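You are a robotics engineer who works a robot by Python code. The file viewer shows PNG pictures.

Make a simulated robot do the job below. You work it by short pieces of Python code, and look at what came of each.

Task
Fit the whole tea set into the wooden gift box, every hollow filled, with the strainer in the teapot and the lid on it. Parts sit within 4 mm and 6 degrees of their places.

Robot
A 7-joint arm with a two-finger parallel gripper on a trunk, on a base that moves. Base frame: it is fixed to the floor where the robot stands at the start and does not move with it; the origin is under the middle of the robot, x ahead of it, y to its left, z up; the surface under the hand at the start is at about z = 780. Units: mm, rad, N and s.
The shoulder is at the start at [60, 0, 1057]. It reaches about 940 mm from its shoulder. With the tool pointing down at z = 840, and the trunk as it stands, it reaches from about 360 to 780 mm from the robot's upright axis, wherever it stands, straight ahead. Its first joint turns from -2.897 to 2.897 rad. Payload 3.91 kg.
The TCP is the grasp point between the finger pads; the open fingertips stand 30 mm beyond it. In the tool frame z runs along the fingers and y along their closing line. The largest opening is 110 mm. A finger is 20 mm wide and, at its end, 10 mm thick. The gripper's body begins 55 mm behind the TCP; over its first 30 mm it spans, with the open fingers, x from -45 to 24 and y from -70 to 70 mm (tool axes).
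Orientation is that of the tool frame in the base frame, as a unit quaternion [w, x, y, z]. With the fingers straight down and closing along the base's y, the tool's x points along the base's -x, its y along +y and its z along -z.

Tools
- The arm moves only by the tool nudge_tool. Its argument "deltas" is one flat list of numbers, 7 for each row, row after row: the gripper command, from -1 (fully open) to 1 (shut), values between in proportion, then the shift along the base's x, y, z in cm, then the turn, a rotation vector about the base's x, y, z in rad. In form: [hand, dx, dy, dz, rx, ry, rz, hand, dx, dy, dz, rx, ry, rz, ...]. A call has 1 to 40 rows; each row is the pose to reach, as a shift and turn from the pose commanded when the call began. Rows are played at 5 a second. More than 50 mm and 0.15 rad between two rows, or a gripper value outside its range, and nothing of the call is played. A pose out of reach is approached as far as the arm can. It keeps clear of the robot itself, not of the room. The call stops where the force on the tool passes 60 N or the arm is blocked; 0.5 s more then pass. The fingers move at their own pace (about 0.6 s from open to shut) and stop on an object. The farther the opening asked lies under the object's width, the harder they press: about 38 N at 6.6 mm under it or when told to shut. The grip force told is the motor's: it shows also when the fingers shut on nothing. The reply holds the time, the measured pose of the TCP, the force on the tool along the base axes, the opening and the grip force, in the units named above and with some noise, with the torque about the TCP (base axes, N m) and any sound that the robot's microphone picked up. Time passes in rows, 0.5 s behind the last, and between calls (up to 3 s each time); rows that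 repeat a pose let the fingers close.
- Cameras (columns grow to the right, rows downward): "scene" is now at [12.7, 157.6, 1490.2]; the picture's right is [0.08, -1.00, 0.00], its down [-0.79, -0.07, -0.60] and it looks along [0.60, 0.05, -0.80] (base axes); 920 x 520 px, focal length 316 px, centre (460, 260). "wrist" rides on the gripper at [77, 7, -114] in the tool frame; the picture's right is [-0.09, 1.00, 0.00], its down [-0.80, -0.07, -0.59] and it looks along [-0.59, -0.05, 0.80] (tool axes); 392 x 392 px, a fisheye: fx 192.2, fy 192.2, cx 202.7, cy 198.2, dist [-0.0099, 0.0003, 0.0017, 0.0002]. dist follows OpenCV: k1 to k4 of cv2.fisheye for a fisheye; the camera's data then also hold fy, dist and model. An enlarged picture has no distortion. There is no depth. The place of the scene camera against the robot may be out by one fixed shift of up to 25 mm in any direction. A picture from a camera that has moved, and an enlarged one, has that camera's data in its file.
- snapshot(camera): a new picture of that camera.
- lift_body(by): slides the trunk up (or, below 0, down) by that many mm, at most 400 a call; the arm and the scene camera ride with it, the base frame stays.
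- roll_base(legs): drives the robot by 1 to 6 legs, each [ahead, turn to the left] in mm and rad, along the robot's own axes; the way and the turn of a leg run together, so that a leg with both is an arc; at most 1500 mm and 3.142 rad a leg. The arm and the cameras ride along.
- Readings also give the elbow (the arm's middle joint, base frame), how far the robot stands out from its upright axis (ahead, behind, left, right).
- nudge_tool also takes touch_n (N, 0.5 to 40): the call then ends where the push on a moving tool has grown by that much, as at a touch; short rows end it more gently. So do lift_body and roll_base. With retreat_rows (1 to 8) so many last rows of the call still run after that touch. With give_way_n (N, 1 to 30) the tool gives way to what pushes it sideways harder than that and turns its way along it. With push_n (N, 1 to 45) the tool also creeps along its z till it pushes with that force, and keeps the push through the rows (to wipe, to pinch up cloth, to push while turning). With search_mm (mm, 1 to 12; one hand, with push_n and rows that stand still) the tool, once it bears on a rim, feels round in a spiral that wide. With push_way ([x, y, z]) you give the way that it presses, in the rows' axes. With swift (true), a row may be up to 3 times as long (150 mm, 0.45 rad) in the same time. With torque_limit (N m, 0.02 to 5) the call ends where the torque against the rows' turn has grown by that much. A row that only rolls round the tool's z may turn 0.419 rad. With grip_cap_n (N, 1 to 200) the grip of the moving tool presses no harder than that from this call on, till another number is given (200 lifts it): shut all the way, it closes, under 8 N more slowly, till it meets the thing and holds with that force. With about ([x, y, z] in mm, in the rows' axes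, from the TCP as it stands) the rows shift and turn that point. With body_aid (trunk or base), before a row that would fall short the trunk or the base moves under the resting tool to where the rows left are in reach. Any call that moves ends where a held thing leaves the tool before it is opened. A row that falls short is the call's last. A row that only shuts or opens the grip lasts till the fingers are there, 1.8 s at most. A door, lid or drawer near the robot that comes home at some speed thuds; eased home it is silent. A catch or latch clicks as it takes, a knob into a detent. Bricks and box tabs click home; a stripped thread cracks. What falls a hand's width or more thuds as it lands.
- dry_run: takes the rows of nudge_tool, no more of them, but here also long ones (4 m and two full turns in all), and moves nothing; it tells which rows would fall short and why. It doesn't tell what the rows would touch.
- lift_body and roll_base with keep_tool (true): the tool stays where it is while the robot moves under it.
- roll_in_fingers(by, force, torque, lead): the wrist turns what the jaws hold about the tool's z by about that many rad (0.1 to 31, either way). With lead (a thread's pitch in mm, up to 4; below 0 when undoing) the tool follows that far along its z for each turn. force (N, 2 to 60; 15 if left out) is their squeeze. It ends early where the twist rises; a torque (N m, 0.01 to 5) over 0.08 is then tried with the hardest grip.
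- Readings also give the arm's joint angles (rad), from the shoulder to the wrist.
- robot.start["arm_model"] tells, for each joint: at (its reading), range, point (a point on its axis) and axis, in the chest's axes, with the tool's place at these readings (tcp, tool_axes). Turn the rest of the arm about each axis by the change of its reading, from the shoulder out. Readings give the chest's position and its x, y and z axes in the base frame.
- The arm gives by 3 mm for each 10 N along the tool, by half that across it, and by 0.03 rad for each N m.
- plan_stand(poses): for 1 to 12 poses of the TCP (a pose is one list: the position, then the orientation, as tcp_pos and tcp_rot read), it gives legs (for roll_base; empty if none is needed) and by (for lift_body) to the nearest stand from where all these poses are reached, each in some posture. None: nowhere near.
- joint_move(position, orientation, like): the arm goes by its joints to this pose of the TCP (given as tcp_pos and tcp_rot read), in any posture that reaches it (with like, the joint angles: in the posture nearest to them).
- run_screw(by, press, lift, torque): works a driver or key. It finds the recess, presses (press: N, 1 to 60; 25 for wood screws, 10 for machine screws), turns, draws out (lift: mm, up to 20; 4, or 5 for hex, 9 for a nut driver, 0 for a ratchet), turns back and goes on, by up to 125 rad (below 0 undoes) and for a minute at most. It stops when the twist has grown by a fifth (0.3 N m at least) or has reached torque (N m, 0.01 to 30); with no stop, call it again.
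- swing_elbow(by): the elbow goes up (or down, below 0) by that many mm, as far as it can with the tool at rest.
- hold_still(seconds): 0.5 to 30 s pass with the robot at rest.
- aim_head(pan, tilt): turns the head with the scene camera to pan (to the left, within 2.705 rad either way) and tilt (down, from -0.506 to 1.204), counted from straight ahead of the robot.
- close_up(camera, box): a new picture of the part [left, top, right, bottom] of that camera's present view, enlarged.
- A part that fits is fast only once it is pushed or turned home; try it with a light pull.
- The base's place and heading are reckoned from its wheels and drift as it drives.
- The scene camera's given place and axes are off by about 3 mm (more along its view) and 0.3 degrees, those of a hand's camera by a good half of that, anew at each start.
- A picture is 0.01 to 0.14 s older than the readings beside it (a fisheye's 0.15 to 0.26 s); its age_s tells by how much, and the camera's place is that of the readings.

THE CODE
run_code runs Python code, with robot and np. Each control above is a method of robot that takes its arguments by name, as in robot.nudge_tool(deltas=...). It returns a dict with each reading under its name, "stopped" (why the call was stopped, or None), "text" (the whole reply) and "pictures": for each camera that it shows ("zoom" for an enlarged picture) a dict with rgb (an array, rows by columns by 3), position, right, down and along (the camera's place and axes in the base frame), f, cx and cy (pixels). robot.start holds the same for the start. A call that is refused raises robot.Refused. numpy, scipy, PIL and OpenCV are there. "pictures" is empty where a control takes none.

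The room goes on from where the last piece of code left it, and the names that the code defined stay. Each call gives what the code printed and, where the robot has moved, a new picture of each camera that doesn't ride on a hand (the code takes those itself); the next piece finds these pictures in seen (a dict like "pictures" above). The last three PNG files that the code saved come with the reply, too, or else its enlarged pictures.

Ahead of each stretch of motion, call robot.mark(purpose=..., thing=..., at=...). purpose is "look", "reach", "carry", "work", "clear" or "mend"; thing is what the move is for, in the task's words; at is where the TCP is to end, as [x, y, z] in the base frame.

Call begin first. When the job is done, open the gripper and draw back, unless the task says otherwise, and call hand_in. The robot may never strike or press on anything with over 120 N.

Request:
begin()

```text
The code runs in /workdir/runs/start0.
clock: 0.0
tcp_pos: [424.1, 20.2, 1044.5]
tcp_rot: [0.0, 0.0, 1.0, 0.001]
contact_force: [0.6, -1.1, -0.1]
ft_torque: [0.02, 0.01, 0.01]
gripper_width: 110.0
gripper_force: 0.0
joint angles: [-0.068, 0.072, -0.01, 2.155, 0.002, 0.913, 0.056]
elbow: [125.5, 3.3, 1431.1]
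trunk travel left (down, up): [-502.0, 108.0]
robot x, y, heading: [0.9, 1.9, 0.001]
stands out: [472.0, 250.0, 258.0, 258.0]
chest position: [1.1, 1.1, 1056.9]
chest axes: [[1.0, 0.0, 0.0], [0.0, 1.0, -0.0001], [0.0, 0.0001, 1.0]]
head pan, tilt: [0.084, 0.922]
at 0 s; pictures: scene
```

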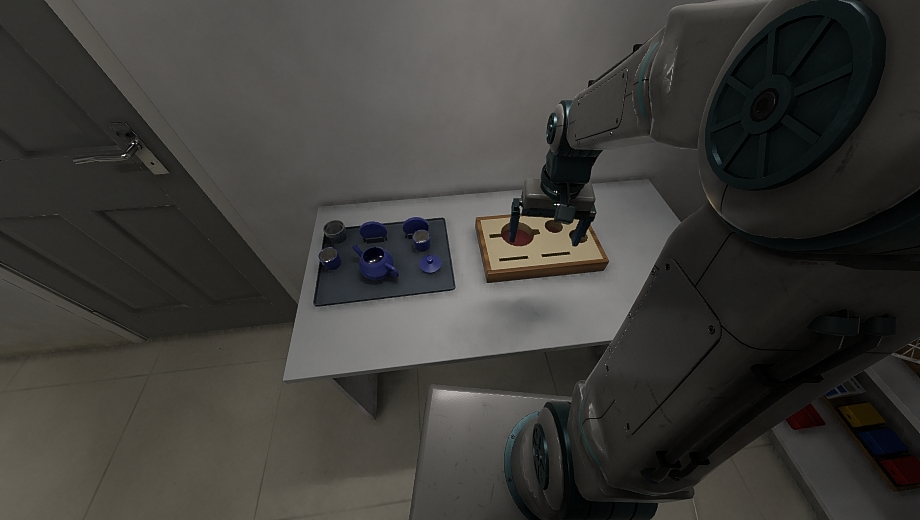

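```python
from PIL import Image
import json
print({k:(v if k not in('pictures',) else None) for k,v in robot.start.items()})
def save(p,name,scale=1):
    im=Image.fromarray(np.asarray(p['rgb']).astype(np.uint8))
    if scale!=1: im=im.resize((int(im.width*scale),int(im.height*scale)),Image.LANCZOS)
    im.save(name)
def info(p): return {k:(v if k!='rgb' else v.shape) for k,v in p.items()}
r=robot.close_up(camera='scene',box=[305,200,465,315]); zt=r['pictures']['zoom']; save(zt,'a.png'); print(info(zt))
r=robot.close_up(camera='scene',box=[465,195,625,295]); zb=r['pictures']['zoom']; save(zb,'b.png'); print(info(zb))
r=robot.snapshot(camera='wrist'); w=r['pictures']['wrist']; save(w,'c.png',2); print(info(w))
print(info(robot.start['pictures']['scene']))
```

```text
{'stopped': None, 'text': 'clock: 0.0\ntcp_pos: [424.1, 20.2, 1044.5]\ntcp_rot: [0.0, 0.0, 1.0, 0.001]\ncontact_force: [0.6, -1.1, -0.1]\nft_torque: [0.02, 0.01, 0.01]\ngripper_width: 110.0\ngripper_force: 0.0\njoint angles: [-0.068, 0.072, -0.01, 2.155, 0.002, 0.913, 0.056]\nelbow: [125.5, 3.3, 1431.1]\ntrunk travel left (down, up): [-502.0, 108.0]\nrobot x, y, heading: [0.9, 1.9, 0.001]\nstands out: [472.0, 250.0, 258.0, 258.0]\nchest position: [1.1, 1.1, 1056.9]\nchest axes: [[1.0, 0.0, 0.0], [0.0, 1.0, -0.0001], [0.0, 0.0001, 1.0]]\nhead pan, tilt: [0.084, 0.922]', 'clock': 0.0, 'tcp_pos': [424.1, 20.2, 1044.5], 'tcp_rot': [0.0, 0.0, 1.0, 0.001], 'contact_force': [0.6, -1.1, -0.1], 'ft_torque': [0.02, 0.01, 0.01], 'gripper_width': 110.0, 'gripper_force': 0.0, 'joint angles': [-0.068, 0.072, -0.01, 2.155, 0.002, 0.913, 0.056], 'elbow': [125.5, 3.3, 1431.1], 'trunk travel left (down, up)': [-502.0, 108.0], 'robot x, y, heading': [0.9, 1.9, 0.001], 'stands out': [472.0, 250.0, 258.0, 258.0], 'chest position':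 [1.1, 1.1, 1056.9], 'chest axes': [[1.0, 0.0, 0.0], [0.0, 1.0, -0.0001], [0.0, 0.0001, 1.0]], 'head pan, tilt': [0.084, 0.922], 'pictures': None, 'arm_model': {'at': [-0.06772, 0.07173, -0.01117, 2.15635, 0.00105, 0.91351, 0.05603], 'range': [[-2.86234, 2.86234], [-1.46608, 2.05949], [-2.56563, 2.56563], [0.03491, 2.56563], [-2.86234, 2.86234], [-2.00713, 2.00713], [-3.00197, 3.00197]], 'point': [[60.0, -0.1, -159.9], [60.0, -0.1, 0.1], [68.1, 0.5, 113.8], [124.8, 3.9, 376.4], [236.4, 10.2, 337.9], [424.5, 20.7, 192.5], [424.5, 20.7, 122.5]], 'axis': [[0.0, 0.0001, -1.0], [-0.0677, 0.9977, 0.0001], [0.0715, 0.0048, 0.9974], [-0.0567, 0.9984, -0.0007], [0.7904, 0.0444, -0.611], [-0.056, 0.9984, 0.0001], [0.0, 0.0001, -1.0]], 'slides': [False, False, False, False, False, False, False], 'tcp': [424.5, 20.8, -12.5], 'tool_axes': [[-1.0, -0.0001, 0.0], [-0.0001, 1.0, 0.0001], [0.0, 0.0001, -1.0]]}}
{'position': array([  12.7,  157.6, 1490.2]), 'right': array([ 8.420e-02, -9.964e-01,  1.000e-04]), 'down': array([-0.7935, -0.0671, -0.6049]), 'along': array([ 0.6028,  0.0509, -0.7963]), 'f': 1429.3, 'cx': 799.1, 'cy': 271.3, 'age_s': 0.025, 'rgb': (520, 920, 3)}
{'position': array([  12.7,  157.6, 1490.2]), 'right': array([ 8.420e-02, -9.964e-01,  1.000e-04]), 'down': array([-0.7935, -0.0671, -0.6049]), 'along': array([ 0.6028,  0.0509, -0.7963]), 'f': 1643.7, 'cx': 18.0, 'cy': 338.0, 'age_s': 0.025, 'rgb': (520, 920, 3)}
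{'position': array([ 348.8,   27. , 1159.1]), 'right': array([0.0886, 0.996 , 0.0012]), 'down': array([ 0.801 , -0.0719,  0.5944]), 'along': array([ 0.5921, -0.0517, -0.8042]), 'f': 192.2, 'cx': 202.7, 'cy': 198.2, 'fy': 192.2, 'dist': array([-0.0099,  0.0003,  0.0017,  0.0002]), 'model': 'fisheye', 'age_s': 0.215, 'rgb': (392, 392, 3)}
{'position': array([  12.7,  157.6, 1490.2]), 'right': array([ 8.420e-02, -9.964e-01,  1.000e-04]), 'down': array([-0.7935, -0.0671, -0.6049]), 'along': array([ 0.6028,  0.0509, -0.7963]), 'f': 316.1, 'cx': 460.0, 'cy': 260.0, 'age_s': 0.025, 'rgb': (520, 920, 3)}
at 0 s; pictures: a.png, b.png, c.png
```

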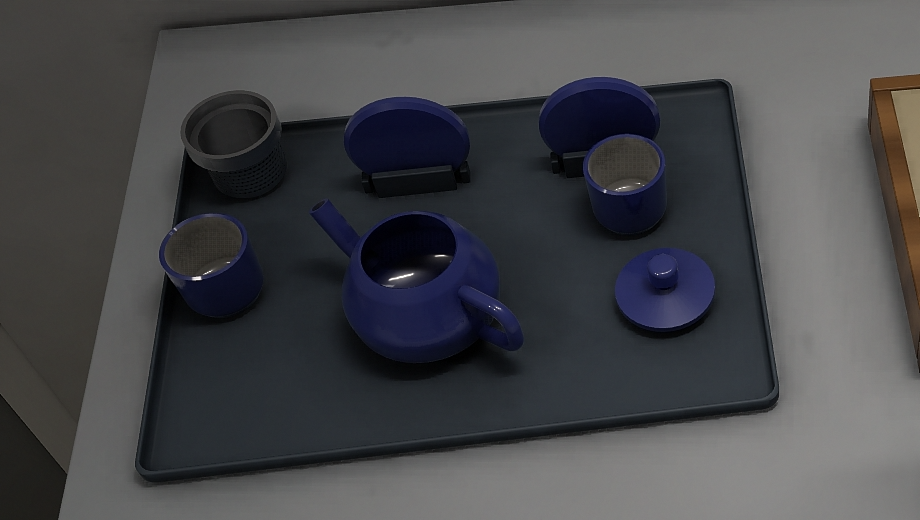

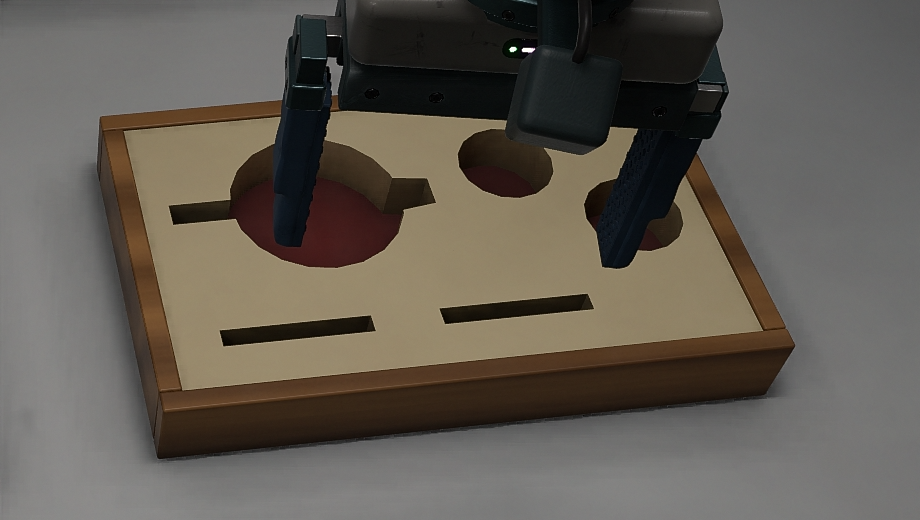

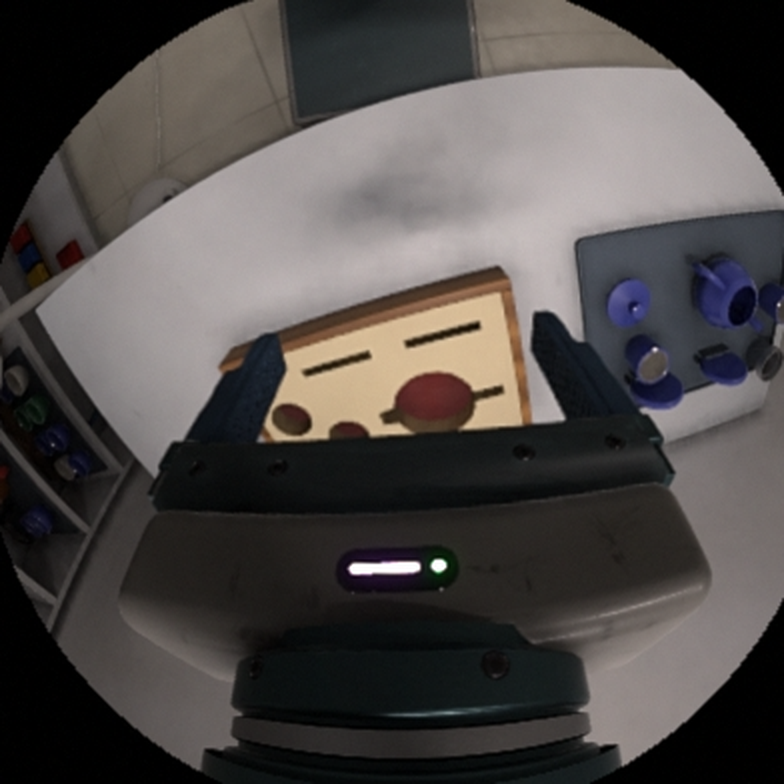

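```python
S0=robot.start['pictures']['scene']; W0=w
def cu(cam,box,name=None,gain=1.0):
    p=robot.close_up(camera=cam,box=box)['pictures']['zoom']
    if name:
        q=dict(p); q['rgb']=np.clip(255*(np.asarray(p['rgb'])/255.)**(1/gain),0,255)
        save(q,name)
    return p
z1=cu('scene',[315,212,405,290],'a.png',1.5)
z2=cu('scene',[385,208,465,282],'b.png',1.5)
z3=cu('wrist',[110,120,280,230],'c.png')
for z in (z1,z2,z3): print(info(z))
```

```text
{'position': array([  12.7,  157.6, 1490.2]), 'right': array([ 8.420e-02, -9.964e-01,  1.000e-04]), 'down': array([-0.7935, -0.0671, -0.6049]), 'along': array([ 0.6028,  0.0509, -0.7963]), 'f': 2107.3, 'cx': 1126.7, 'cy': 320.0, 'age_s': 0.025, 'rgb': (520, 920, 3)}
{'position': array([  12.7,  157.6, 1490.2]), 'right': array([ 8.420e-02, -9.964e-01,  1.000e-04]), 'down': array([-0.7935, -0.0671, -0.6049]), 'along': array([ 0.6028,  0.0509, -0.7963]), 'f': 2221.2, 'cx': 705.9, 'cy': 365.4, 'age_s': 0.025, 'rgb': (520, 920, 3)}
{'position': array([ 348.8,   27. , 1159.1]), 'right': array([0.0886, 0.996 , 0.0012]), 'down': array([ 0.801 , -0.0719,  0.5944]), 'along': array([ 0.5921, -0.0517, -0.8042]), 'f': 386.1, 'cx': 216.4, 'cy': 252.0, 'age_s': 0.215, 'rgb': (392, 392, 3)}
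at 0 s; pictures: a.png, b.png, c.png
```

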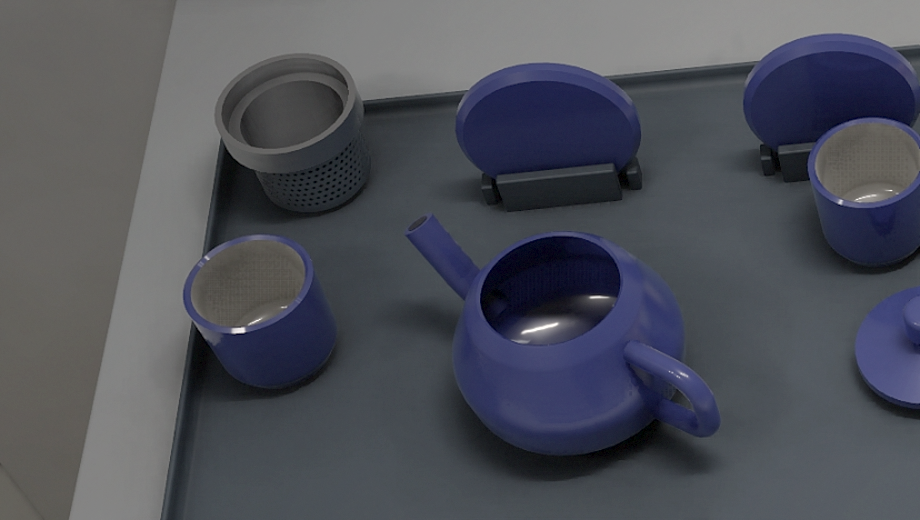

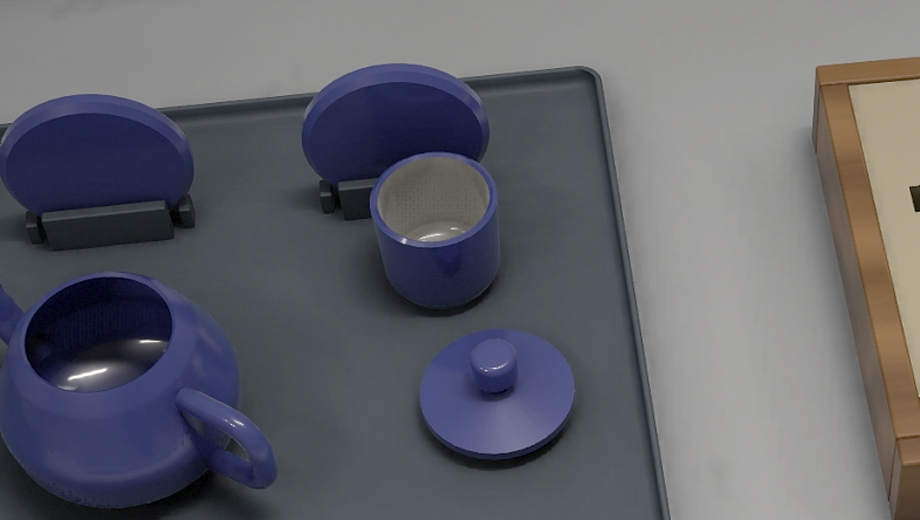

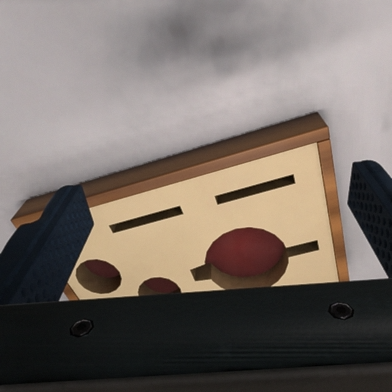

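```python
import cv2
from scipy.spatial.transform import Rotation as R
from scipy.optimize import least_squares
np.set_printoptions(precision=2,suppress=True,linewidth=150)
def camR(p): 
    M=np.array([p['right'],p['down'],p['along']],float).T
    U,_,Vt=np.linalg.svd(M); return U@Vt
def ray(p,uv):
    uv=np.atleast_2d(np.array(uv,float))
    if p.get('model')=='fisheye':
        K=np.array([[p['f'],0,p['cx']],[0,p['fy'],p['cy']],[0,0,1]])
        x=(uv[:,0]-p['cx'])/p['f']; y=(uv[:,1]-p['cy'])/p['fy']
        td=np.hypot(x,y); t=td.copy(); k=p['dist']
        for _ in range(20): t=td/(1+k[0]*t**2+k[1]*t**4+k[2]*t**6+k[3]*t**8)
        s=np.sin(t)/np.maximum(td,1e-9)
        d=np.c_[x*s,y*s,np.cos(t)]
    else:
        d=np.c_[(uv[:,0]-p['cx'])/p['f'],(uv[:,1]-p['cy'])/p['f'],np.ones(len(uv))]
    d=d@camR(p).T
    return d/np.linalg.norm(d,axis=1,keepdims=True)
def proj(p,X,off=np.zeros(3)):
    X=np.atleast_2d(np.array(X,float)); c=(X-np.array(p['position'])-off)@camR(p)
    if p.get('model')=='fisheye':
        rr=np.hypot(c[:,0],c[:,1]); t=np.arctan2(rr,c[:,2]); k=p['dist']
        td=t*(1+k[0]*t**2+k[1]*t**4+k[2]*t**6+k[3]*t**8); s=td/np.maximum(rr,1e-9)
        return np.c_[p['cx']+p['f']*c[:,0]*s,p['cy']+p['fy']*c[:,1]*s]
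    return np.c_[p['cx']+p['f']*c[:,0]/c[:,2],p['cy']+p['f']*c[:,1]/c[:,2]]
def onz(p,uv,z,off=np.zeros(3)):
    d=ray(p,uv); o=np.array(p['position'])+off
    return o+d*((z-o[2])/d[:,2])[:,None]
def tri(obs):
    A=np.zeros((3,3));b=np.zeros(3);L=[]
    for o in obs:
        p,uv=o[:2]; off=o[2] if len(o)>2 else 0
        d=ray(p,uv)[0]; c=np.array(p['position'])+off; M=np.eye(3)-np.outer(d,d);A+=M;b+=M@c;L.append((M,c))
    X=np.linalg.solve(A,b); return X,[float(np.linalg.norm(M@(X-c))) for M,c in L]
def gam(a,g): return np.clip(255*(np.asarray(a)/255.)**(1/g),0,255).astype(np.uint8)
def show(p,name,scale=1,g=1.0):
    im=Image.fromarray(gam(p['rgb'],g))
    if scale!=1: im=im.resize((int(im.width*scale),int(im.height*scale)),Image.LANCZOS)
    im.save(name)
wA=cu('wrist',[180,130,275,225]); show(wA,'a.png',2.5)
wB=cu('wrist',[110,145,200,235]); show(wB,'b.png',2.5)
wC=cu('wrist',[285,100,392,215]); show(wC,'c.png',2.5,1.3)
for z in (wA,wB,wC): print(info(z))
```

```text
{'position': array([ 348.8,   27. , 1159.1]), 'right': array([0.09, 1.  , 0.  ]), 'down': array([ 0.8 , -0.07,  0.59]), 'along': array([ 0.59, -0.05, -0.8 ]), 'f': 727.5, 'cx': 90.0, 'cy': 284.6, 'age_s': 0.215, 'rgb': (392, 392, 3)}
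{'position': array([ 348.8,   27. , 1159.1]), 'right': array([0.09, 1.  , 0.  ]), 'down': array([ 0.8 , -0.07,  0.59]), 'along': array([ 0.59, -0.05, -0.8 ]), 'f': 744.2, 'cx': 402.3, 'cy': 232.7, 'age_s': 0.215, 'rgb': (392, 392, 3)}
{'position': array([ 348.8,   27. , 1159.1]), 'right': array([0.09, 1.  , 0.  ]), 'down': array([ 0.8 , -0.07,  0.59]), 'along': array([ 0.59, -0.05, -0.8 ]), 'f': 286.5, 'cx': -131.5, 'cy': 311.9, 'age_s': 0.215, 'rgb': (392, 392, 3)}
at 0 s; pictures: a.png, b.png, c.png
```

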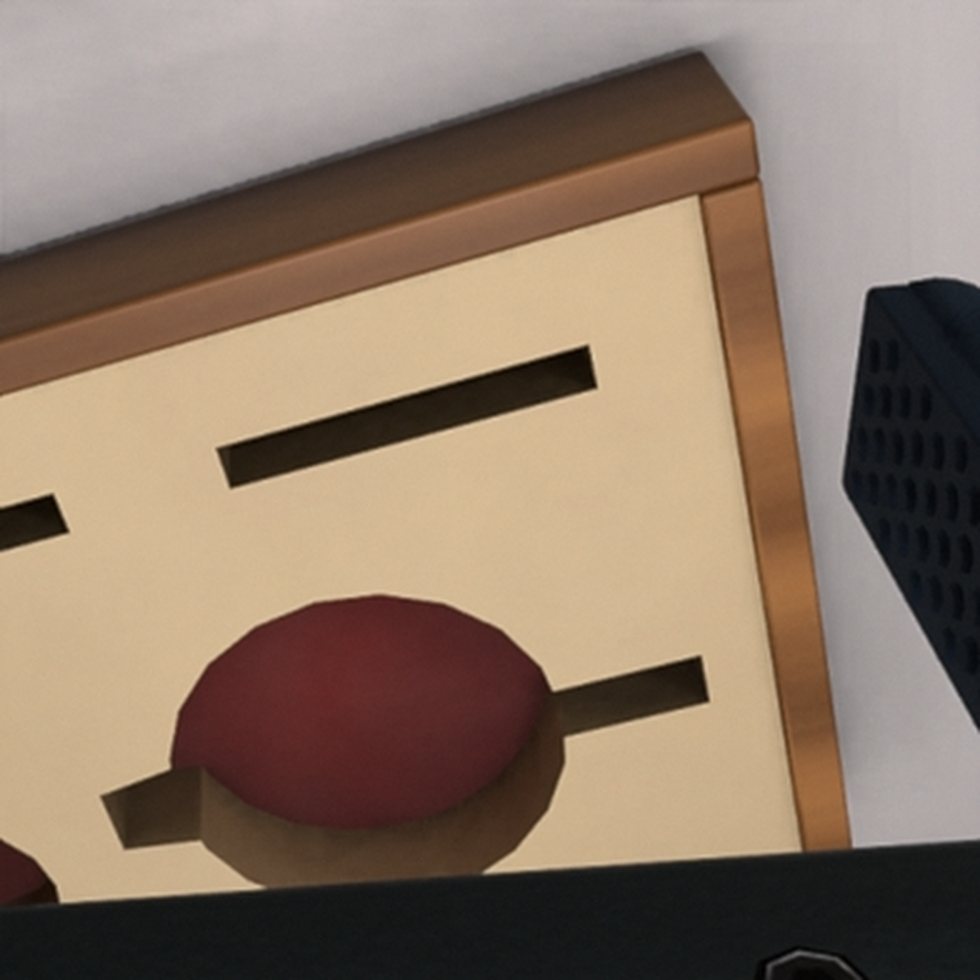

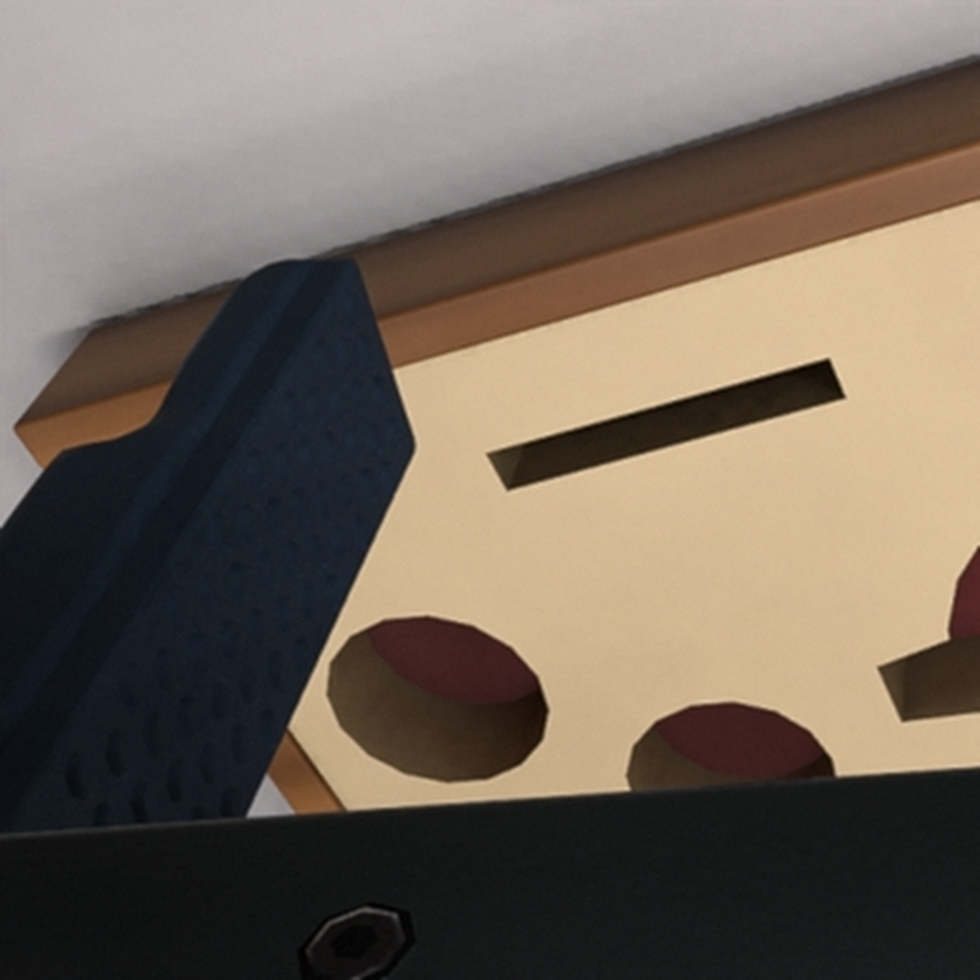

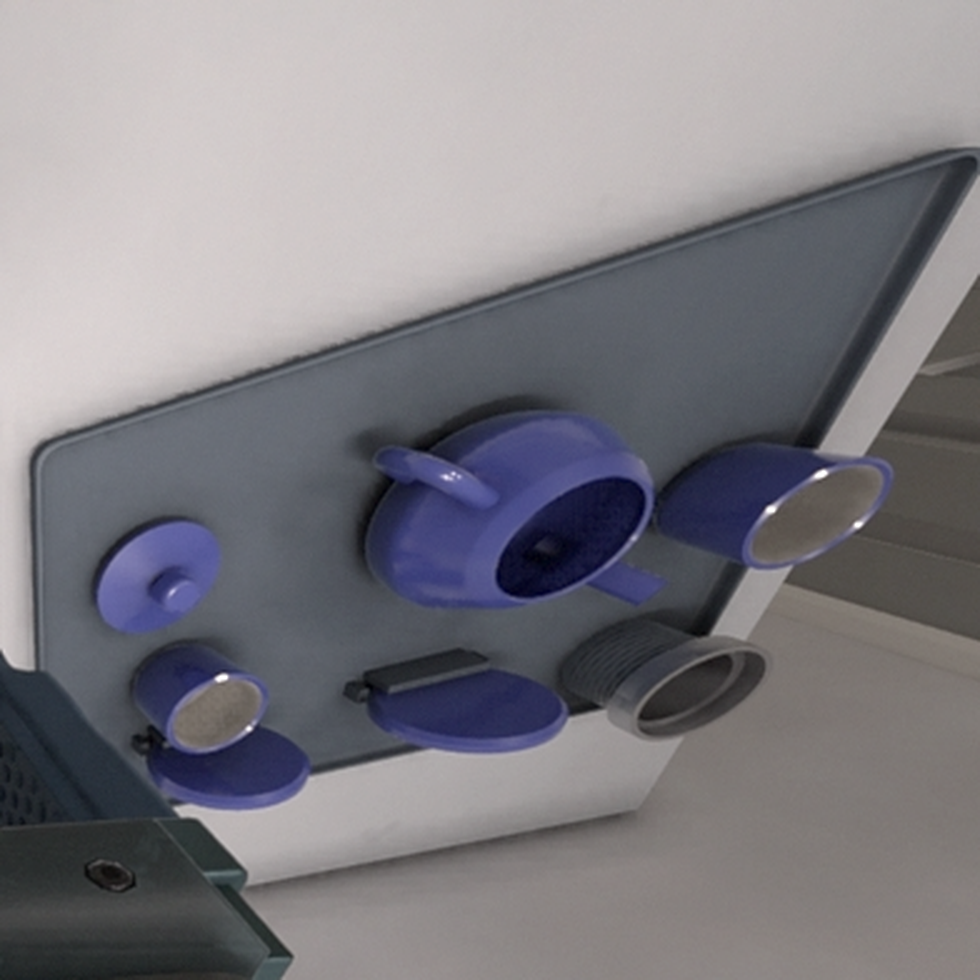

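```python
def W(u,v,s=2.5): return ((u+0.5)/s-0.5+0.0,(v+0.5)/s-0.5+0.0)
def W(u,v,s=2.5): return (u/s,v/s)
pairs={'L_fl':((220,331),wA,W(598,387)),'L_fr':((371,316),wA,W(231,488)),'L_nr':((375,331),wA,W(216,448)),'L_nl':((223,346),wA,W(589,345)),
'R_fl':((440,309),wB,W(846,398)),'R_fr':((588,294),wB,W(508,491)),'R_nr':((594,308),wB,W(486,453)),'R_nl':((445,324),wB,W(830,358)),
'H_f':((169,206),wA,W(710,701)),'H_n':((172,225),wA,W(702,656)),'S_f':((428,178),wA,W(124,849)),'S_n':((436,203),wA,W(100,796)),
'nl_top':((162,410),wA,W(752,120)),'nl_bot':((158,458),wA,W(703,51)),'nr_top':((795,345),wB,W(15,428)),'nr_bot':((767,394),wB,W(92,327))}
for k,(s,p,u) in pairs.items():
    print(k,*tri([(zb,s),(p,u)]))
def res(o):
    out=[]
    for k,(s,p,u) in pairs.items():
        X,e=tri([(zb,s,o),(p,u)])
        out+=list((proj(zb,X,o)[0]-s)*0.5)
        if 'bot' in k: out.append(X[2]-780)
    return out
f=least_squares(res,np.zeros(3)); print(f.x,np.std(f.fun))
for k,(s,p,u) in pairs.items():
    print(k,*tri([(zb,s,f.x),(p,u)]))
zg=cu('scene',[500,180,610,255],'a.png',1.8); print(info(zg))
tcp=np.array(robot.start['tcp_pos'])
for dy in (55,65,-55,-65):
    for dx in(-10,10): print(dx,dy,proj(zg,tcp+[dx,dy,-30]),proj(zg,tcp+[dx,dy,-30],f.x), proj(wA,tcp+[dx,dy,-30])*2.5,proj(wB,tcp+[dx,dy,-30])*2.5)
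```

```text
L_fl [530.07  93.55 816.41] [6.045534422399267, 6.045534422399087]
L_fr [540.33  16.58 826.13] [5.845454428451797, 5.845454428451571]
L_nr [529.96  14.79 827.31] [6.144653706039164, 6.144653706039228]
L_nl [520.21  91.64 816.79] [6.265806709377043, 6.265806709377186]
R_fl [539.51 -16.4  838.26] [5.663754600107549, 5.663754600107486]
R_fr [527.27 -76.11 876.88] [3.2203522415376575, 3.220352241537668]
R_nr [518.49 -77.73 877.44] [3.2768457263336757, 3.276845726333727]
R_nl [528.66 -17.8  840.44] [5.660190860479692, 5.660190860479651]
H_f [623.07 123.63 805.46] [5.561866391853226, 5.561866391853236]
H_n [610.02 121.27 804.62] [5.624907670017973, 5.624907670017817]
S_f [654.87 -22.01 807.74] [5.937992556190917, 5.937992556190748]
S_n [628.93 -23.67 816.7 ] [5.901442232360028, 5.901442232360039]
nl_top [475.67 121.01 819.45] [6.816259747828126, 6.816259747828349]
nl_bot [474.19 120.15 779.44] [6.464378662905192, 6.464378662905041]
nr_top [ 514.73 -172.67  862.95] [0.13874485362829211, 0.13874485362808262]
nr_bot [ 515.73 -174.78  821.54] [0.460792871033414, 0.46079287103337024]
[-3.61 -9.8  -8.31] 0.18638386081545472
L_fl [522.43  88.45 821.01] [0.012705581793363032, 0.012705581793364321]
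L_fr [540.    11.56 819.37] [0.14973656268302782, 0.14973656268310565]
L_nr [530.95   9.49 818.38] [0.21051953874908158, 0.21051953874922213]
L_nl [513.53  86.64 820.1 ] [0.18668150085150695, 0.18668150085165006]
R_fl [548.58 -24.42 817.98] [0.020326053977740195, 0.020326053977725512]
R_fr [ 566.43 -102.23  816.37] [0.15447287357014847, 0.15447287357010425]
R_nr [ 552.98 -102.32  821.69] [0.32202932211043805, 0.32202932211058705]
R_nl [538.27 -26.17 818.77] [0.1372624802298761, 0.1372624802298748]
H_f [604.34 116.63 821.65] [0.0835781071345387, 0.08357810713430143]
H_n [593.12 114.55 819.26] [0.02336467754754997, 0.023364677547757565]
S_f [634.34 -22.62 824.28] [0.07545201128330346, 0.07545201128346632]
S_n [622.98 -27.48 817.22] [0.18355188450405668, 0.18355188450395127]
nl_top [470.35 115.73 821.38] [0.7219518272830544, 0.7219518272829776]
nl_bot [469.64 115.06 780.23] [0.378592244586382, 0.37859224458630686]
nr_top [ 537.32 -199.82  822.24] [0.4364906556526111, 0.43649065565250617]
nr_bot [ 536.8  -200.52  779.77] [0.180914633505887, 0.1809146335060545]
{'position': array([  12.7,  157.6, 1490.2]), 'right': array([ 0.08, -1.  ,  0.  ]), 'down': array([-0.79, -0.07, -0.6 ]), 'along': array([ 0.6 ,  0.05, -0.8 ]), 'f': 2191.6, 'cx': -198.7, 'cy': 554.7, 'age_s': 0.025, 'rgb': (520, 920, 3)}
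-10 55 [[213.18 465.08]] [[181.99 433.94]] [[864.7  268.81]] [[1660.14  128.9 ]]
10 55 [[211.15 411.47]] [[180.55 380.59]] [[838.2  478.05]] [[1633.03  342.94]]
-10 65 [[177.45 462.77]] [[146.06 431.64]] [[986.11 258.7 ]] [[1784.33  118.55]]
10 65 [[176.11 409.25]] [[145.31 378.38]] [[950.75 469.33]] [[1748.16  334.02]]
-10 -55 [[610.13 490.74]] [[581.24 459.48]] [[-418.37  375.73]] [[347.61 238.27]]
10 -55 [[600.41 436.15]] [[572.01 405.15]] [[-354.6   570.52]] [[412.85 437.53]]
-10 -65 [[646.58 493.09]] [[617.9  461.82]] [[-530.46  385.07]] [[232.95 247.83]]
10 -65 [[636.14 438.42]] [[607.95 407.41]] [[-459.09  578.62]] [[305.96 445.82]]
at 0 s; pictures: a.png
```

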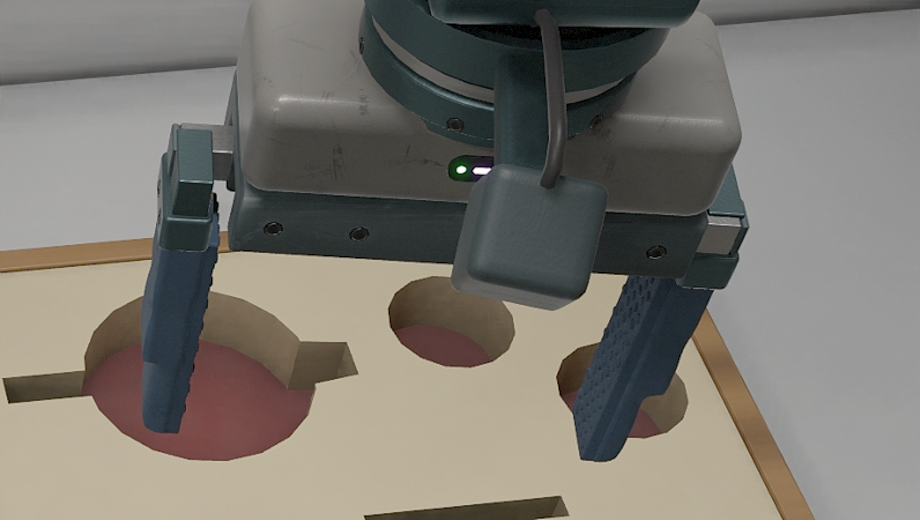

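```python
OFF=f.x.copy()
P={'cupA':(z2,(433.5,199.5),(218,712)),'cupB':(z1,(249,284),(818,513)),'str':(z1,(286,104),(703,690)),'pot':(z1,(551,291),(572,538)),'knob':(z2,(493,355),(178,597)),
'spout':(z1,(419,224),(654,592)),'trayNR':(zt,(772,402),(40,447)),'trayNL':(zt,(141,473),(975,150))}
for k,(p,s,u) in P.items(): print(k,*tri([(p,s,OFF),(wC,W(*u))]))
zs={}
for k,b in {'str':[318,215,352,247],'cupB':[312,242,346,274],'pot':[346,240,404,288]}.items():
    zs[k]=cu('scene',b,{'str':'a.png','cupB':'b.png','pot':'c.png'}[k],1.7)
```

```text
cupA [573.86 302.11 829.51] [0.9761700355627336, 0.9761700355627445]
cupB [490.59 535.11 828.78] [1.2331085910000081, 1.233108591000085]
str [582.83 550.1  831.18] [2.0416052738258896, 2.041605273826048]
pot [484.02 408.4  847.32] [0.6242457700565479, 0.6242457700566092]
knob [512.94 271.16 812.65] [0.7548908293311246, 0.7548908293312483]
spout [517.23 471.39 840.62] [0.9874962459983055, 0.9874962459983077]
trayNR [441.66 199.46 783.91] [0.7487336315940539, 0.7487336315939835]
trayNL [363.63 540.66 787.49] [1.4650085599946607, 1.4650085599947422]
at 0 s; pictures: a.png, b.png, c.png
```

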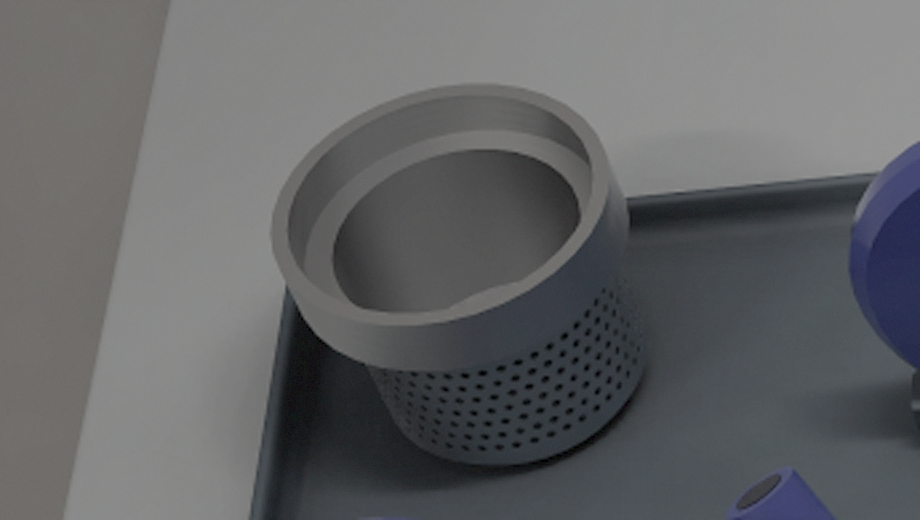

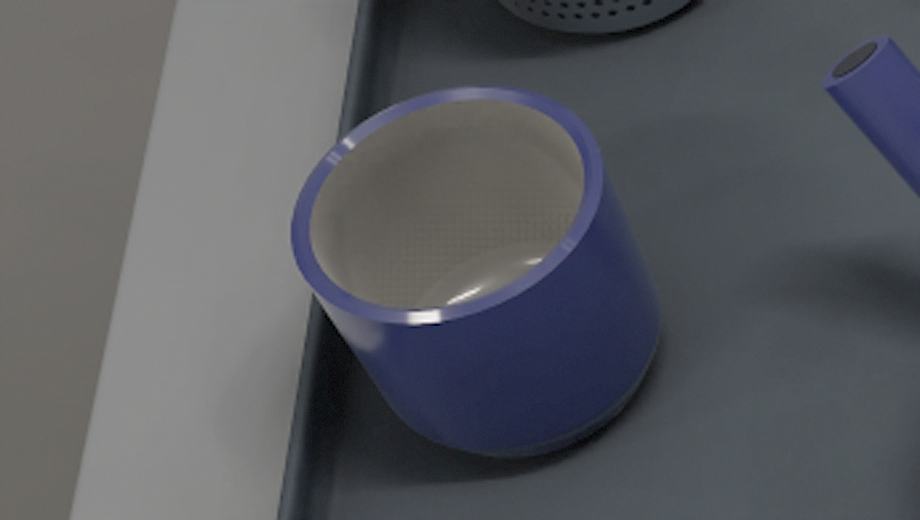

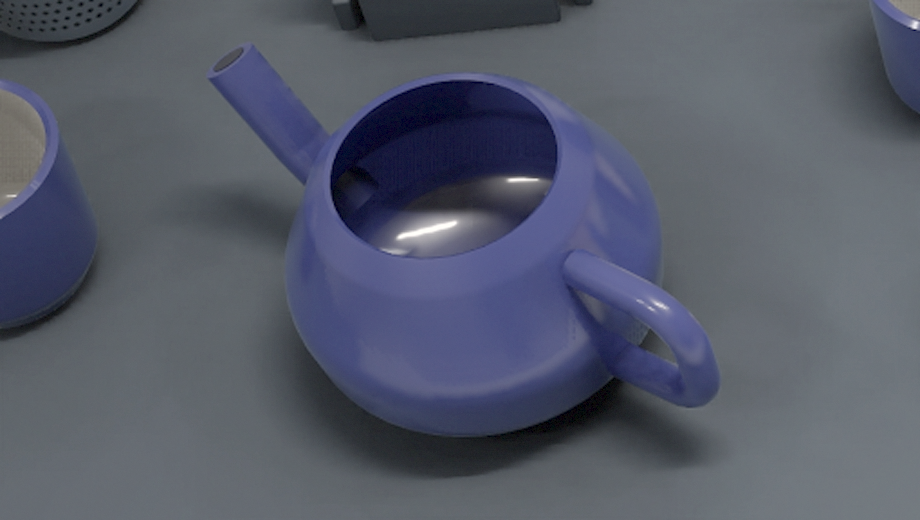

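```python
for k,b,n in [('sauL',[355,217,392,246],'a.png'),('sauR',[398,213,436,254],'b.png'),('lid',[414,251,447,278],'c.png')]:
    zs[k]=cu('scene',b,n,1.7)
```

```text
at 0 s; pictures: a.png, b.png, c.png
```

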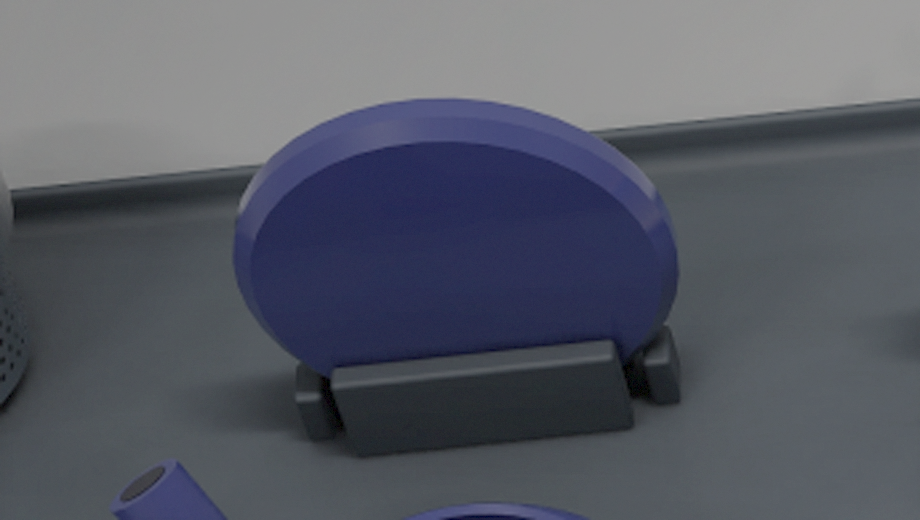

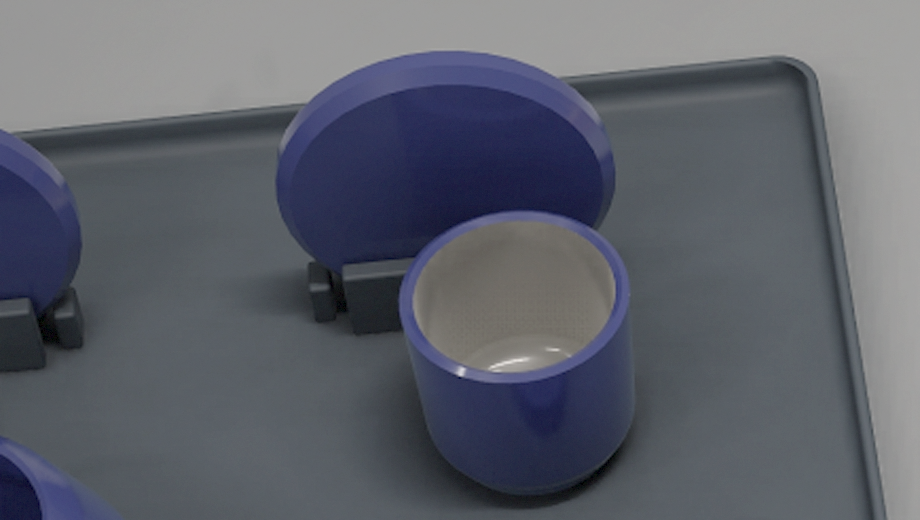

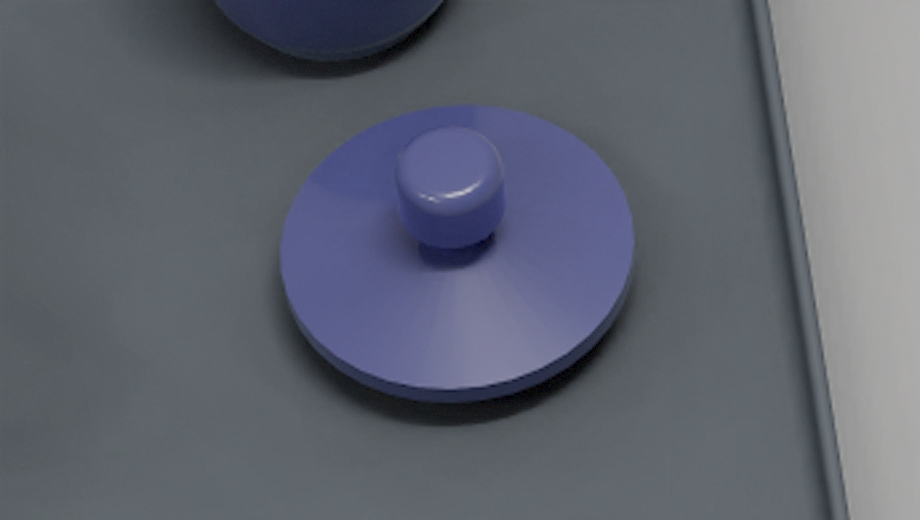

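```python
def circ2(P):
    P=np.asarray(P)[:,:2];A=np.c_[2*P,np.ones(len(P))];s=np.linalg.lstsq(A,(P**2).sum(1),rcond=None)[0]
    r=np.sqrt(s[2]+s[0]**2+s[1]**2); return np.array([s[0],s[1],r]),float(np.std(np.linalg.norm(P-s[:2],axis=1)))
def cz(p,pts,z,off=None): return circ2(onz(p,pts,z,OFF if off is None else off))
print('str outer',cz(zs['str'],[(272,235),(330,137),(470,83),(570,110),(611,190),(560,268),(400,326),(305,295)],832))
print('str inner',cz(zs['str'],[(288,235),(340,145),(470,95),(560,122),(593,190),(545,262),(405,313),(318,285)],832))
for z in (782,784): print('str bottom',cz(zs['str'],[(405,432),(450,458),(500,465),(560,455),(610,425),(640,380)],z))
print('cupB outer',cz(zs['cupB'],[(291,235),(345,133),(480,86),(565,108),(604,180),(560,262),(415,324),(322,298)],829))
print('cupA outer',cz(zs['sauR'],[(399,302),(435,240),(520,210),(600,235),(631,292),(595,357),(510,383),(430,358)],829))
print('pot inner',cz(zs['pot'],[(331,185),(370,112),(465,80),(530,98),(558,155),(520,225),(420,258),(355,235)],847))
for z in (790,794,798): print('lid outer',z,cz(zs['lid'],[(281,255),(330,152),(465,105),(580,140),(634,240),(585,340),(450,389),(330,350)],z))
print('knob',cz(zs['lid'],[(397,175),(415,137),(450,127),(490,143),(503,175),(450,214)],810))
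for z in (800,805,810,815): print('pot body',z,cz(zs['pot'],[(286,275),(300,335),(350,397),(455,436),(540,422),(600,385),(662,250),(650,195)],z))
zf=820
print('pothole',cz(zb,[(231,195),(238,170),(256,152),(330,141),(357,150),(379,165),(402,225),(388,248),(366,262),(335,268),(303,264),(250,240)],zf))
print('cup1',cz(zb,[(458,158),(470,138),(495,129),(545,155),(553,175),(540,192),(515,198),(488,192),(466,177)],zf))
print('cup2',cz(zb,[(584,208),(595,188),(613,180),(676,206),(683,225),(675,243),(650,250),(592,228)],zf))
for k,(s,p,u) in pairs.items(): print(k,onz(zb,s,zf,OFF),onz(p,u,zf))
print('cup2 w',cz(wB,[W(*q) for q in [(327,683),(342,640),(372,622),(425,615),(480,628),(535,672),(549,712),(525,760),(475,780),(420,778),(365,750)]],zf,np.zeros(3)))
print('pot w',cz(wA,[W(*q) for q in [(171,760),(178,715),(207,667),(255,628),(312,603),(378,594),(443,604),(498,630),(540,668),(565,755),(548,810),(520,845),(215,855)]],zf,np.zeros(3)))
for z in (784,788,792): print('pot floor w',z,cz(wA,[W(*q) for q in [(205,770),(250,808),(300,825),(360,830),(430,818),(490,785),(530,735)]],z,np.zeros(3)), cz(zb,[(236,205),(255,188),(273,181),(322,180),(355,191),(382,210)],z))
```

```text
str outer (array([585.52, 550.93,  28.73]), 0.2741402673803797)
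str inner (array([585.5 , 551.11,  25.75]), 0.2844871072651706)
str bottom (array([589.55, 553.69,  22.49]), 0.36708633660694073)
str bottom (array([587.89, 552.53,  22.43]), 0.3660373580733704)
cupB outer (array([492.55, 536.42,  24.94]), 0.18743976538567156)
cupA outer (array([575.93, 302.21,  24.97]), 0.23086518751471471)
pot inner (array([485.77, 409.1 ,  26.56]), 0.1659199086284294)
lid outer 790 (array([514.13, 271.58,  30.1 ]), 0.15042742500111417)
lid outer 794 (array([511.21, 270.86,  29.93]), 0.14955776777167112)
lid outer 798 (array([508.29, 270.15,  29.76]), 0.14868811054226844)
knob (array([514.62, 271.55,   9.04]), 0.24144026610166688)
pot body 800 (array([487.49, 411.04,  46.02]), 1.447067279376046)
pot body 805 (array([483.98, 409.11,  45.68]), 1.4364566161194543)
pot body 810 (array([480.48, 407.18,  45.35]), 1.4258459528628549)
pot body 815 (array([476.97, 405.25,  45.01]), 1.4152352896062899)
pothole (array([615.82,  37.15,  46.67]), 0.557603864364445)
cup1 (array([652.91, -66.8 ,  25.46]), 0.6680444009565725)
cup2 (array([ 620.54, -131.7 ,   25.7 ]), 0.46157540259435564)
L_fl [[523.2   88.35 820.  ]] [[522.96  88.64 820.  ]]
L_fr [[539.38  11.57 820.  ]] [[539.75  11.7  820.  ]]
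L_nr [[529.83   9.99 820.  ]] [[529.96   9.4  820.  ]]
L_nl [[513.78  86.75 820.  ]] [[513.42  86.52 820.  ]]
R_fl [[546.95 -23.88 820.  ]] [[547.39 -24.13 820.  ]]
R_fr [[ 563.34 -100.7   820.  ]] [[ 564.16 -101.02  820.  ]]
R_nr [[ 554.26 -102.62  820.  ]] [[ 554.08 -103.32  820.  ]]
R_nl [[537.35 -25.73 820.  ]] [[537.53 -26.1  820.  ]]
H_f [[605.93 116.58 820.  ]] [[605.49 117.03 820.  ]]
H_n [[592.49 114.59 820.  ]] [[592.56 114.34 820.  ]]
S_f [[638.33 -23.77 820.  ]] [[638.07 -23.22 820.  ]]
S_n [[620.24 -26.86 820.  ]] [[620.91 -26.92 820.  ]]
nl_top [[471.96 116.14 820.  ]] [[470.3  115.52 820.  ]]
nl_bot [[443.83 117.17 820.  ]] [[456.71 105.55 820.  ]]
nr_top [[ 538.71 -200.57  820.  ]] [[ 538.91 -201.8   820.  ]]
nr_bot [[ 506.69 -180.74  820.  ]] [[ 516.76 -176.21  820.  ]]
cup2 w (array([ 621.46, -132.41,   25.97]), 0.21021600284096081)
pot w (array([615.98,  37.52,  46.62]), 0.13675623405558193)
pot floor w 784 (array([620.75,  37.49,  47.5 ]), 0.2857271533684222) (array([618.09,  35.24,  48.74]), 0.41261525502521157)
pot floor w 788 (array([617.85,  37.38,  46.99]), 0.2826802095841324) (array([614.6 ,  35.89,  48.46]), 0.41025033496651514)
pot floor w 792 (array([614.95,  37.27,  46.49]), 0.2796332657999174) (array([611.11,  36.53,  48.18]), 0.40788541490778113)
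at 0 s; pictures: none, as the robot has not moved
```

```python
print('table edge',onz(S0,[(284,380),(610,341),(318,207),(648,180)],780,OFF))
for z in (300,400,800,850,897): print(z,onz(S0,[(432,387),(570,396),(410,519)],z,OFF),onz(W0,[(149,61),(238,39)],z))
print('leg',onz(S0,[(376,418),(380,385)],0,OFF))
def quat(yaw):
    # fingers down; yaw=0: closing along +y, tool x = -x
    M=R.from_rotvec([0,0,yaw])*R.from_matrix(np.diag([-1,1,-1.]))
    x,y,z,w_=M.as_quat(); return [w_,x,y,z]
poses=[[586,551,850]+quat(0.22),[586,551,930]+quat(0.22),[492,536,845]+quat(0.22),[621,-132,850]+quat(0.22),[526,49,870]+quat(0.22-1.57),[485,409,850]+quat(1.1)]
print(robot.plan_stand(poses=poses))
show(S0,'a.png',1.5,1.6)
q=cu('wrist',[110,0,290,100]); show(q,'b.png',2,1.5)
```

```text
table edge [[ 183.31  544.74  780.  ]
 [ 333.31 -176.24  780.  ]
 [ 714.08  662.68  780.  ]
 [ 940.72 -424.9   780.  ]]
300 [[ 323.53  275.37  300.  ]
 [ 334.27 -215.48  300.  ]
 [ -46.43  288.24  300.  ]] [[ 244.11 -190.13  300.  ]
 [ 183.38  188.48  300.  ]]
400 [[ 296.93  264.58  400.  ]
 [ 306.76 -184.74  400.  ]
 [ -41.73  276.35  400.  ]] [[ 256.3  -164.86  400.  ]
 [ 202.64  169.68  400.  ]]
800 [[190.51 221.4  800.  ]
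 [196.71 -61.79 800.  ]
 [-22.94 228.83 800.  ]] [[305.04 -63.76 800.  ]
 [279.66  94.5  800.  ]]
850 [[177.21 216.01 850.  ]
 [182.95 -46.43 850.  ]
 [-20.59 222.88 850.  ]] [[311.13 -51.12 850.  ]
 [289.28  85.1  850.  ]]
897 [[164.7  210.93 897.  ]
 [170.02 -31.98 897.  ]
 [-18.38 217.3  897.  ]] [[316.86 -39.24 897.  ]
 [298.33  76.26 897.  ]]
leg [[256.98 528.34   0.  ]
 [392.16 543.53   0.  ]]
{'stopped': None, 'text': 'legs: [[0.0, 0.785], [212.1, 0.0], [0.0, -0.785]]\nby: 0.0', 'legs': [[0.0, 0.785], [212.1, 0.0], [0.0, -0.785]], 'by': 0.0, 'pictures': {}}
at 0 s; pictures: scene, a.png, b.png
```

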